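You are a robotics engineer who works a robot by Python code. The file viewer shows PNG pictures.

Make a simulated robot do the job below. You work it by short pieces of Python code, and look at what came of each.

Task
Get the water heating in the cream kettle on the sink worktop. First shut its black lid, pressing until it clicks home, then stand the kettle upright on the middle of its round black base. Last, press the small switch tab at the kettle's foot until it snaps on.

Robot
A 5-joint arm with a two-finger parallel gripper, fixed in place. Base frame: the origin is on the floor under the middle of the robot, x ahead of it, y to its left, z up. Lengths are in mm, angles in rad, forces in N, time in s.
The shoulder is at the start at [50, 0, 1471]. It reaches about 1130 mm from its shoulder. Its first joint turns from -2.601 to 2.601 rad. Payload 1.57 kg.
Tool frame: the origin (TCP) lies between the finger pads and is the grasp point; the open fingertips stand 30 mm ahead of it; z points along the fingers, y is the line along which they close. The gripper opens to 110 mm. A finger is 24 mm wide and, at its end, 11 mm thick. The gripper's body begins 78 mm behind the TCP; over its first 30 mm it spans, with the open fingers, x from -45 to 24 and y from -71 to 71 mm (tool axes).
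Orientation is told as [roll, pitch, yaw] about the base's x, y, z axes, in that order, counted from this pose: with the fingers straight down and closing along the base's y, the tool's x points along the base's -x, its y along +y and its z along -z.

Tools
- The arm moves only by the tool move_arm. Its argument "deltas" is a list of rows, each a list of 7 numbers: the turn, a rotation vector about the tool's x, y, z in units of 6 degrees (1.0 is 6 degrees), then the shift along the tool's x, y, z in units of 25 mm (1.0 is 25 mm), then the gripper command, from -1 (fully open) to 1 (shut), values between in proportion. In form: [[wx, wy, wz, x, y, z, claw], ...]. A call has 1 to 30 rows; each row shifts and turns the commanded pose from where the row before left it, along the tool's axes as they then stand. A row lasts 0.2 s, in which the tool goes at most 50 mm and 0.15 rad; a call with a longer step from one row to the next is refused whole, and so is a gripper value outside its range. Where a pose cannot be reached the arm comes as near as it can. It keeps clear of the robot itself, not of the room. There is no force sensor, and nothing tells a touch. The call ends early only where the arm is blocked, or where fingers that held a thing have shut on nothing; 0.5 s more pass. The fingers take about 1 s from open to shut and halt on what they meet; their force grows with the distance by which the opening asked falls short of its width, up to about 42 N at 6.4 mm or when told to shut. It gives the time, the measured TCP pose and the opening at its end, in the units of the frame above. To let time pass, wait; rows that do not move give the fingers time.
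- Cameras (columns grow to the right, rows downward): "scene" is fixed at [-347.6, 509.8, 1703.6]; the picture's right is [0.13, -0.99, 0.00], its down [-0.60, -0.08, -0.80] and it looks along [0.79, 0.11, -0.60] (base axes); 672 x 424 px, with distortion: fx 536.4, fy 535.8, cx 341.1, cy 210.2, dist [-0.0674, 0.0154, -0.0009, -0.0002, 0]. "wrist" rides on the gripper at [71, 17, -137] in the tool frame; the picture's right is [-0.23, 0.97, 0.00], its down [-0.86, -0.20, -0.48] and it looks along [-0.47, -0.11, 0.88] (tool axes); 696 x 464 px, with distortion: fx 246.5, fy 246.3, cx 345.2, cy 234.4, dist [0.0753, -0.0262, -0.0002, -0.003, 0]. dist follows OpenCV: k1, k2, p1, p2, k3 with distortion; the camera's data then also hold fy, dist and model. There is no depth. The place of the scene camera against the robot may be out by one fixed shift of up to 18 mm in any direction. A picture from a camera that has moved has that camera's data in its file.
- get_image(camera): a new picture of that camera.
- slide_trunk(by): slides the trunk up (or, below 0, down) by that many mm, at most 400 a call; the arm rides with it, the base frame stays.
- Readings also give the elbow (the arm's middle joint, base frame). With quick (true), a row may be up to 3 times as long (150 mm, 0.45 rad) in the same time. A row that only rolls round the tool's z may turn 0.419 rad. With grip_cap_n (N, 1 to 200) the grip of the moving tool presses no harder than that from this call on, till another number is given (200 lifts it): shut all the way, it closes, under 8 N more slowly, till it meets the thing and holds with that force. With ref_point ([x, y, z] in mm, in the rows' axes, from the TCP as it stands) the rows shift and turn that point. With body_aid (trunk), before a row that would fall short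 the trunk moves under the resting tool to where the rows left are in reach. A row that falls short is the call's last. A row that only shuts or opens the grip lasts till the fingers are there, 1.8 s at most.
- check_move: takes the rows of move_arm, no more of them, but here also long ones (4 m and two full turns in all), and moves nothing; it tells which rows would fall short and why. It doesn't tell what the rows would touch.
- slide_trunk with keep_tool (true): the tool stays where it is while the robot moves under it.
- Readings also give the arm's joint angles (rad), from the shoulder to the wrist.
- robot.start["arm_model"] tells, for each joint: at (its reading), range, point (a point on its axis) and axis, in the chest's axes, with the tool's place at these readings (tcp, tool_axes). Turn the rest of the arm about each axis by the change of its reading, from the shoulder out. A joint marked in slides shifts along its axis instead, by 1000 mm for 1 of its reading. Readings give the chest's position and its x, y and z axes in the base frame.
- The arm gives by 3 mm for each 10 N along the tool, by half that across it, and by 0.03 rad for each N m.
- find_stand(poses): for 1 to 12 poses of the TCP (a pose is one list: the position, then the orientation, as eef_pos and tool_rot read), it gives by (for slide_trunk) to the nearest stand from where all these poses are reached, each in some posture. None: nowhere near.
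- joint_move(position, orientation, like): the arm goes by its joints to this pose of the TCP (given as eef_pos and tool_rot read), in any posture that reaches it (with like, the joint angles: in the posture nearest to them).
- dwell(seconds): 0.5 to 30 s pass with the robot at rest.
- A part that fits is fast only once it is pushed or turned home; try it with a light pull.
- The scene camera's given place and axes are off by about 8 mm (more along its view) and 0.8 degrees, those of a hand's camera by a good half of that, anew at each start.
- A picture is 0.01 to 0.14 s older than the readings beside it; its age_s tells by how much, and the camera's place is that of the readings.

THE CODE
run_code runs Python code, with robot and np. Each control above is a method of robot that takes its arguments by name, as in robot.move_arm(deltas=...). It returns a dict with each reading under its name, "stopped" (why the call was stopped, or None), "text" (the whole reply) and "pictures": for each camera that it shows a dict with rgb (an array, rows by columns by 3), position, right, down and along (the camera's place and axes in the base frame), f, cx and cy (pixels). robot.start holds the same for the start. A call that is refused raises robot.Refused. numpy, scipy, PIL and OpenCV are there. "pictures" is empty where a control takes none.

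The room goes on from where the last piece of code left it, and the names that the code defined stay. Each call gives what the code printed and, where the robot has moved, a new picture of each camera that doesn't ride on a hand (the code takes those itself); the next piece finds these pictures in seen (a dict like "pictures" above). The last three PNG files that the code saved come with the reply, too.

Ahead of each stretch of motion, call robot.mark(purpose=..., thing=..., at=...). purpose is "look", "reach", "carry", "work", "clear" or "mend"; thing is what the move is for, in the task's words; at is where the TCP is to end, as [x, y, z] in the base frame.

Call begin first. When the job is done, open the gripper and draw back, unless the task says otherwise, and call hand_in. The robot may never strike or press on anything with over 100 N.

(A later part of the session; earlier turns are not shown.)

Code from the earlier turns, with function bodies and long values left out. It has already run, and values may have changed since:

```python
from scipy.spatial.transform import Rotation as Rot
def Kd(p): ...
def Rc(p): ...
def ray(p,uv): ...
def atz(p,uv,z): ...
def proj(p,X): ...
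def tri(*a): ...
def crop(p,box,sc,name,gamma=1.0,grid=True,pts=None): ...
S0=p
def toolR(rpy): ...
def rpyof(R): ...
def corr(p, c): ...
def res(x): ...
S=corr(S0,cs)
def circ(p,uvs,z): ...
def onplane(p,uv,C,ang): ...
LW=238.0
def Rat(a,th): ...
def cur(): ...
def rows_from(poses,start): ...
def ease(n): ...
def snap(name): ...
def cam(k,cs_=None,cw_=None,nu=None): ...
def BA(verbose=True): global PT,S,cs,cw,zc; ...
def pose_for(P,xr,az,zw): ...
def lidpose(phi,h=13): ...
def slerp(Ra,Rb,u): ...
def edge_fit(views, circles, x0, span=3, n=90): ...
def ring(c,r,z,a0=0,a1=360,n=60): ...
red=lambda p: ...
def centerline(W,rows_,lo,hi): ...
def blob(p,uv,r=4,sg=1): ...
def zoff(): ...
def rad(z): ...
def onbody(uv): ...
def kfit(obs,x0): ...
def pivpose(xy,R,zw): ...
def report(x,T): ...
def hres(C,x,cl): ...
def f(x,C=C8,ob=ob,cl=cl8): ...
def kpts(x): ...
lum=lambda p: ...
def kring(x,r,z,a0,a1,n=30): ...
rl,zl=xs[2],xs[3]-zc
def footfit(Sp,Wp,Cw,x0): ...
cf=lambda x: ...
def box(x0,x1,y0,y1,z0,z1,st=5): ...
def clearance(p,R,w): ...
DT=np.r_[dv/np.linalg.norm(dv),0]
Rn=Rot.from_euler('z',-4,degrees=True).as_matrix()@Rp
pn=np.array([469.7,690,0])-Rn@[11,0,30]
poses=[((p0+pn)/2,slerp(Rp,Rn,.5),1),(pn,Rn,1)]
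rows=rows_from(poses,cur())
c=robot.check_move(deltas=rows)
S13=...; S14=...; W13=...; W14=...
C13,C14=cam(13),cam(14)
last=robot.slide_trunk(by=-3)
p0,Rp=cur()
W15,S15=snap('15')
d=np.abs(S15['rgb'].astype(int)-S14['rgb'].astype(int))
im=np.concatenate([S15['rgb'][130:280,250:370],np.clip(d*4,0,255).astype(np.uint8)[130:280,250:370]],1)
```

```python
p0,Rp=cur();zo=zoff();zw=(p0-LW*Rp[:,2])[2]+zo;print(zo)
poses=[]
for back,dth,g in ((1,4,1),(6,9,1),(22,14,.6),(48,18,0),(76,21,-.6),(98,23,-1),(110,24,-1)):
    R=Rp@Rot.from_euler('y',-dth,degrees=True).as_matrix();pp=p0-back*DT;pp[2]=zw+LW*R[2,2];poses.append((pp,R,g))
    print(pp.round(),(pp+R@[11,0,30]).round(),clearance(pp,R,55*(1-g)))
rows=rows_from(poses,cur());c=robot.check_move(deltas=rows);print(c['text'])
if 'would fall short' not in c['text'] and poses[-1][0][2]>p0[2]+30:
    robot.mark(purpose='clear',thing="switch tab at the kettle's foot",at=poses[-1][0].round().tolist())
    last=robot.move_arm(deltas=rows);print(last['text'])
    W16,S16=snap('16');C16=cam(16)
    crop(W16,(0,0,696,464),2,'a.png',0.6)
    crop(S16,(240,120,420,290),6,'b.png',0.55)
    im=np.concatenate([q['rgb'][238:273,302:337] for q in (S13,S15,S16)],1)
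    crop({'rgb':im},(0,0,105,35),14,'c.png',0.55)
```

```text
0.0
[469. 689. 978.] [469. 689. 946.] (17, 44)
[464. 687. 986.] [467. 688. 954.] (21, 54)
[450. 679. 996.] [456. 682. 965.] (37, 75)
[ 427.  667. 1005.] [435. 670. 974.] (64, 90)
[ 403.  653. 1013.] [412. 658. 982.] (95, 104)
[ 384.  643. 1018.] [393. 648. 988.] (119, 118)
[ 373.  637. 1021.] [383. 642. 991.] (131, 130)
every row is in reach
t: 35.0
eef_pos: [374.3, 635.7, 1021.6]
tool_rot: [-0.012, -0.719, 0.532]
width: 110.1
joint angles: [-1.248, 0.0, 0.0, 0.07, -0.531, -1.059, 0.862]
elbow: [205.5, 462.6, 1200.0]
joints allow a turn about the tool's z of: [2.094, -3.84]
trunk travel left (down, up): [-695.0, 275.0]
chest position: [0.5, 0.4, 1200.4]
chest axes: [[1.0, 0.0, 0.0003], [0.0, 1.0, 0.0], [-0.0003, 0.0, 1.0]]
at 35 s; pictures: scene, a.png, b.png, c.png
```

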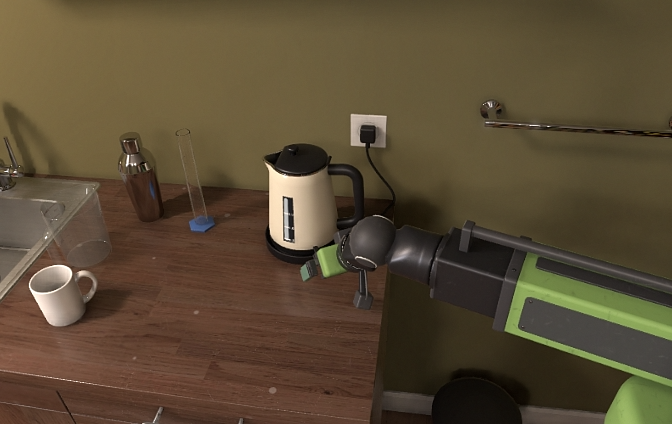

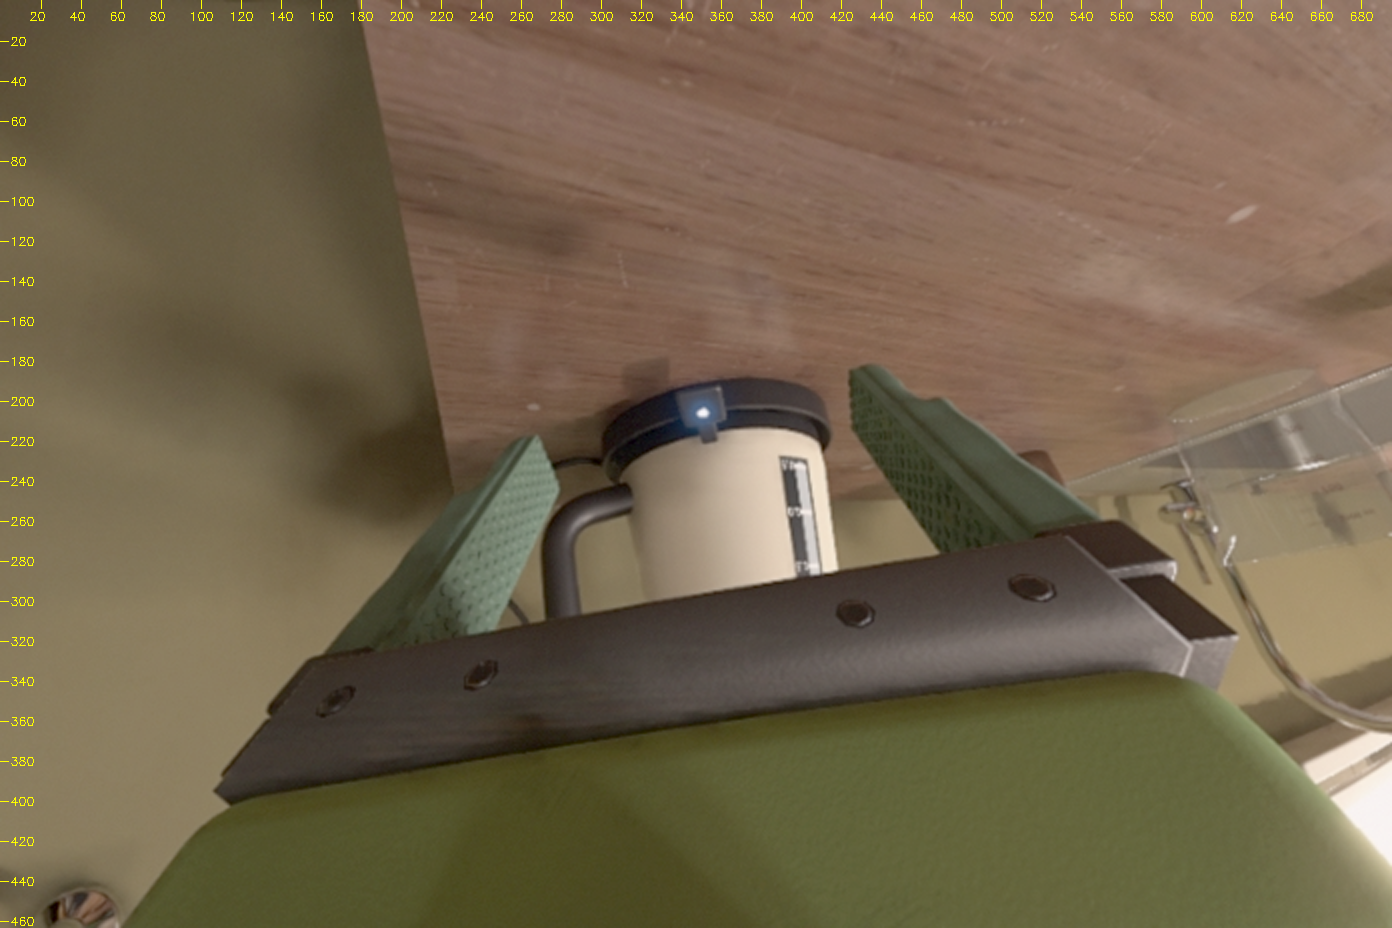

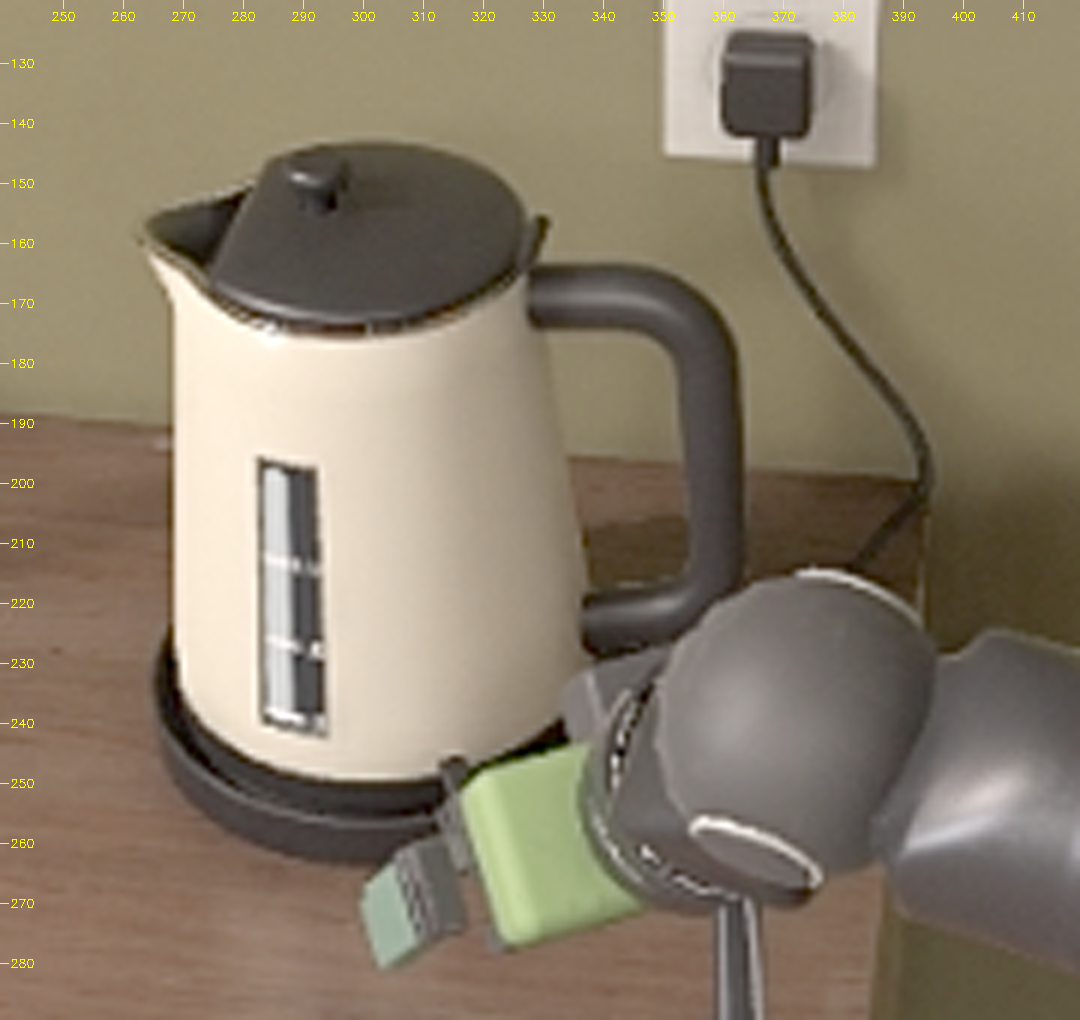

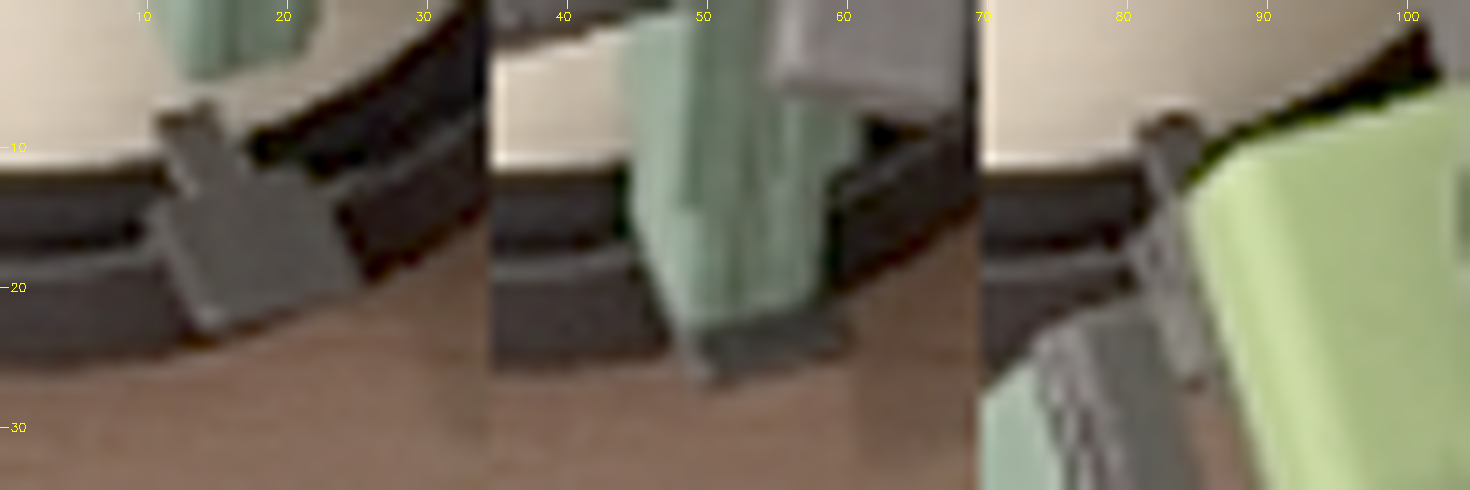

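```python
W17,S17=snap('17');C17=cam(17)
d=np.abs(S17['rgb'].astype(int)-S0['rgb'].astype(int))
crop({'rgb':np.clip(d*3,0,255).astype(np.uint8)},(0,0,672,424),2,'a.png',grid=False)
crop(S17,(0,120,400,424),3,'b.png',0.7,grid=False)
crop(W17,(280,170,440,290),7,'c.png',0.6)
views=[(S,lum(S13)),(C13,lum(W13))]
cf=lambda x:[(0,kring(np.r_[x,0,0],rl,zl,125,195),1),(0,kring(np.r_[x,0,0],rl,zl,225,258),1),(1,kring(np.r_[x,0,0],rl,zl,155,200),1),(1,kring(np.r_[x,0,0],rl,zl,228,260),1)]
print('kettle',edge_fit(views,cf,[570,744,925]))
views=[(S,red(S0)),(C13,red(W13))]
cf=lambda x:[(0,ring(x,89.5,930.8,-40,100),1),(1,ring(x,89.5,930.8,150,200),1),(1,ring(x,89.5,930.8,225,262),1)]
print('base',edge_fit(views,cf,[569.5,744],span=2))
```

```text
kettle (array([570.795, 744.906, 924.769]), np.float64(0.016859722301590704))
base (array([569.647, 746.213]), np.float64(0.3788888360758992))
at 35 s; pictures: a.png, b.png, c.png
```

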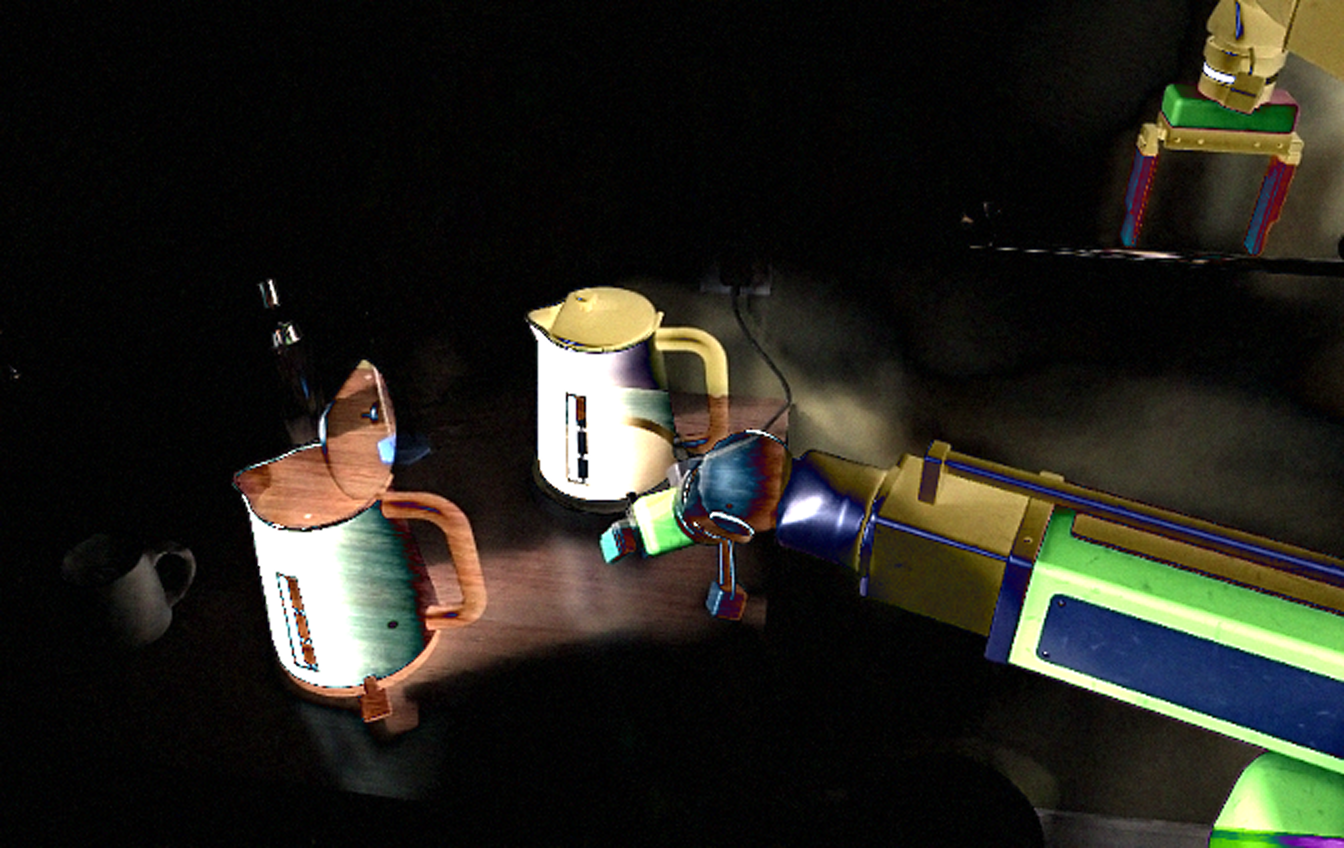

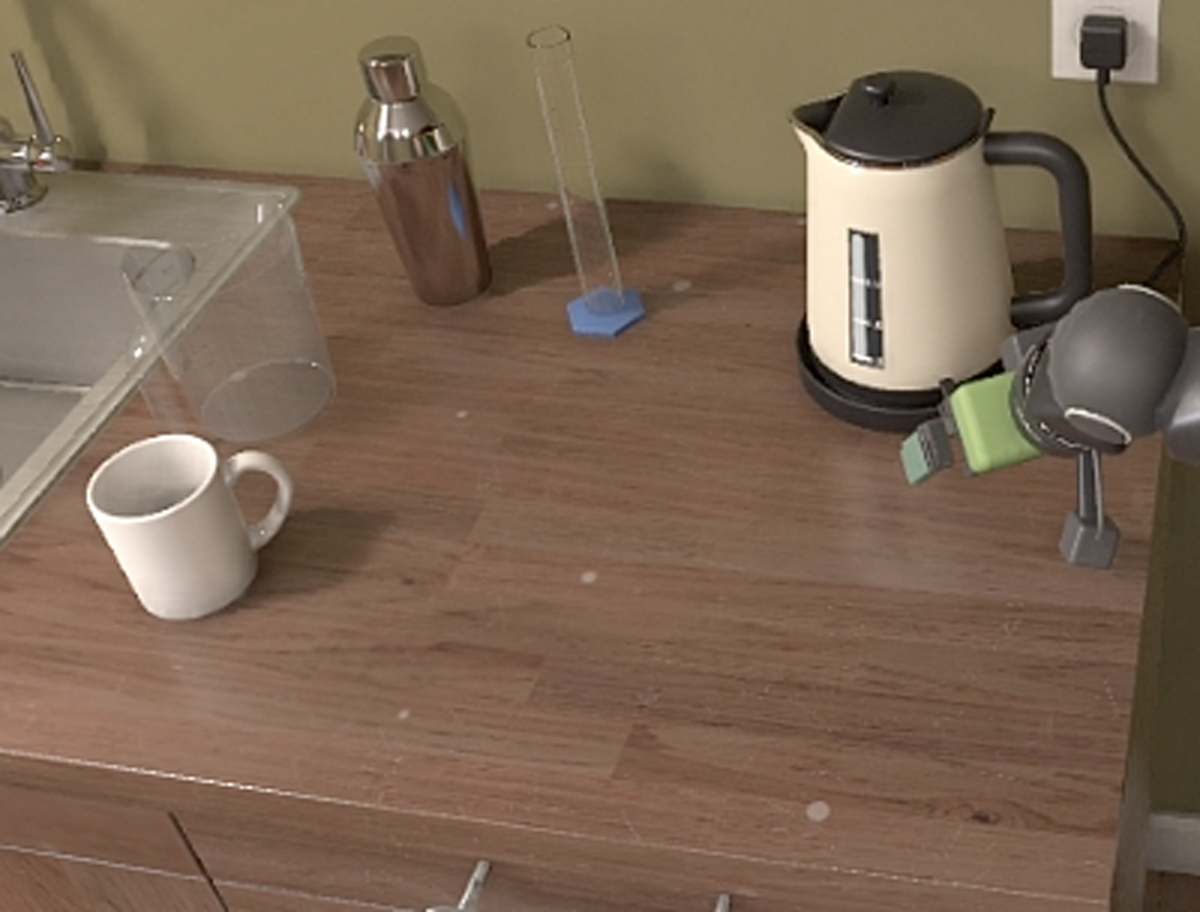

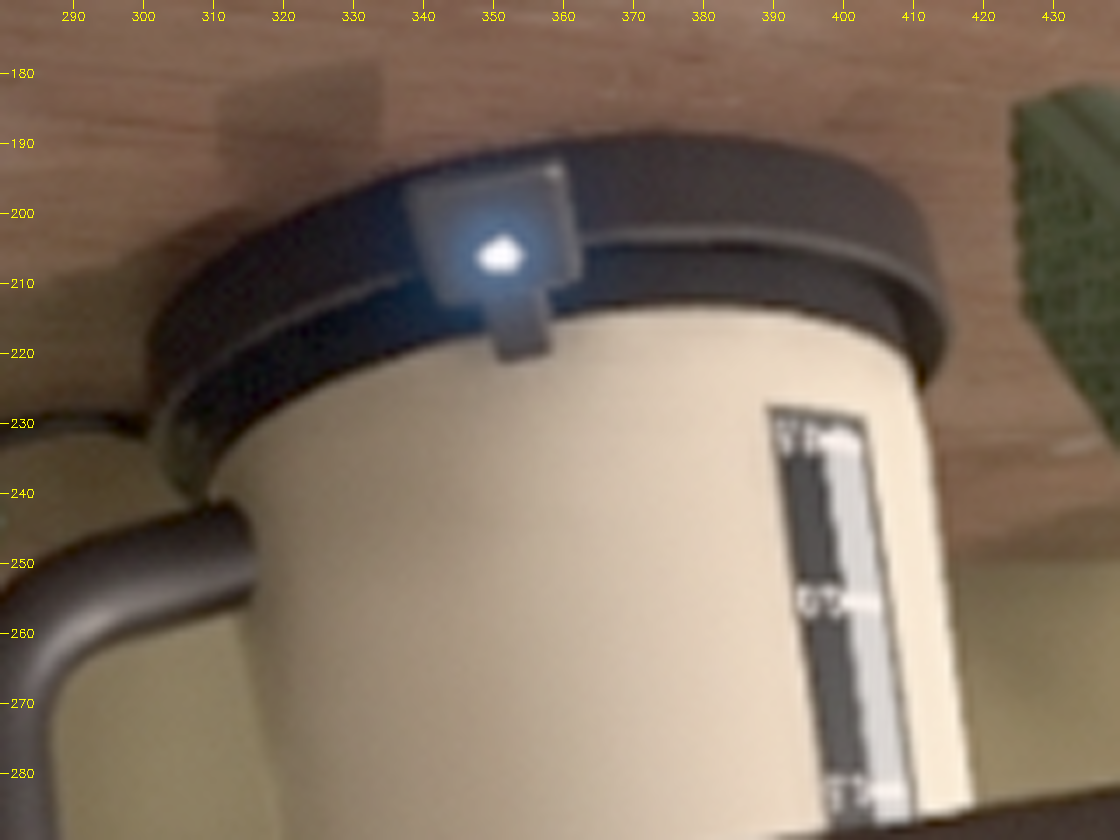

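Request:
hand_in()

```text
Handed in.
```

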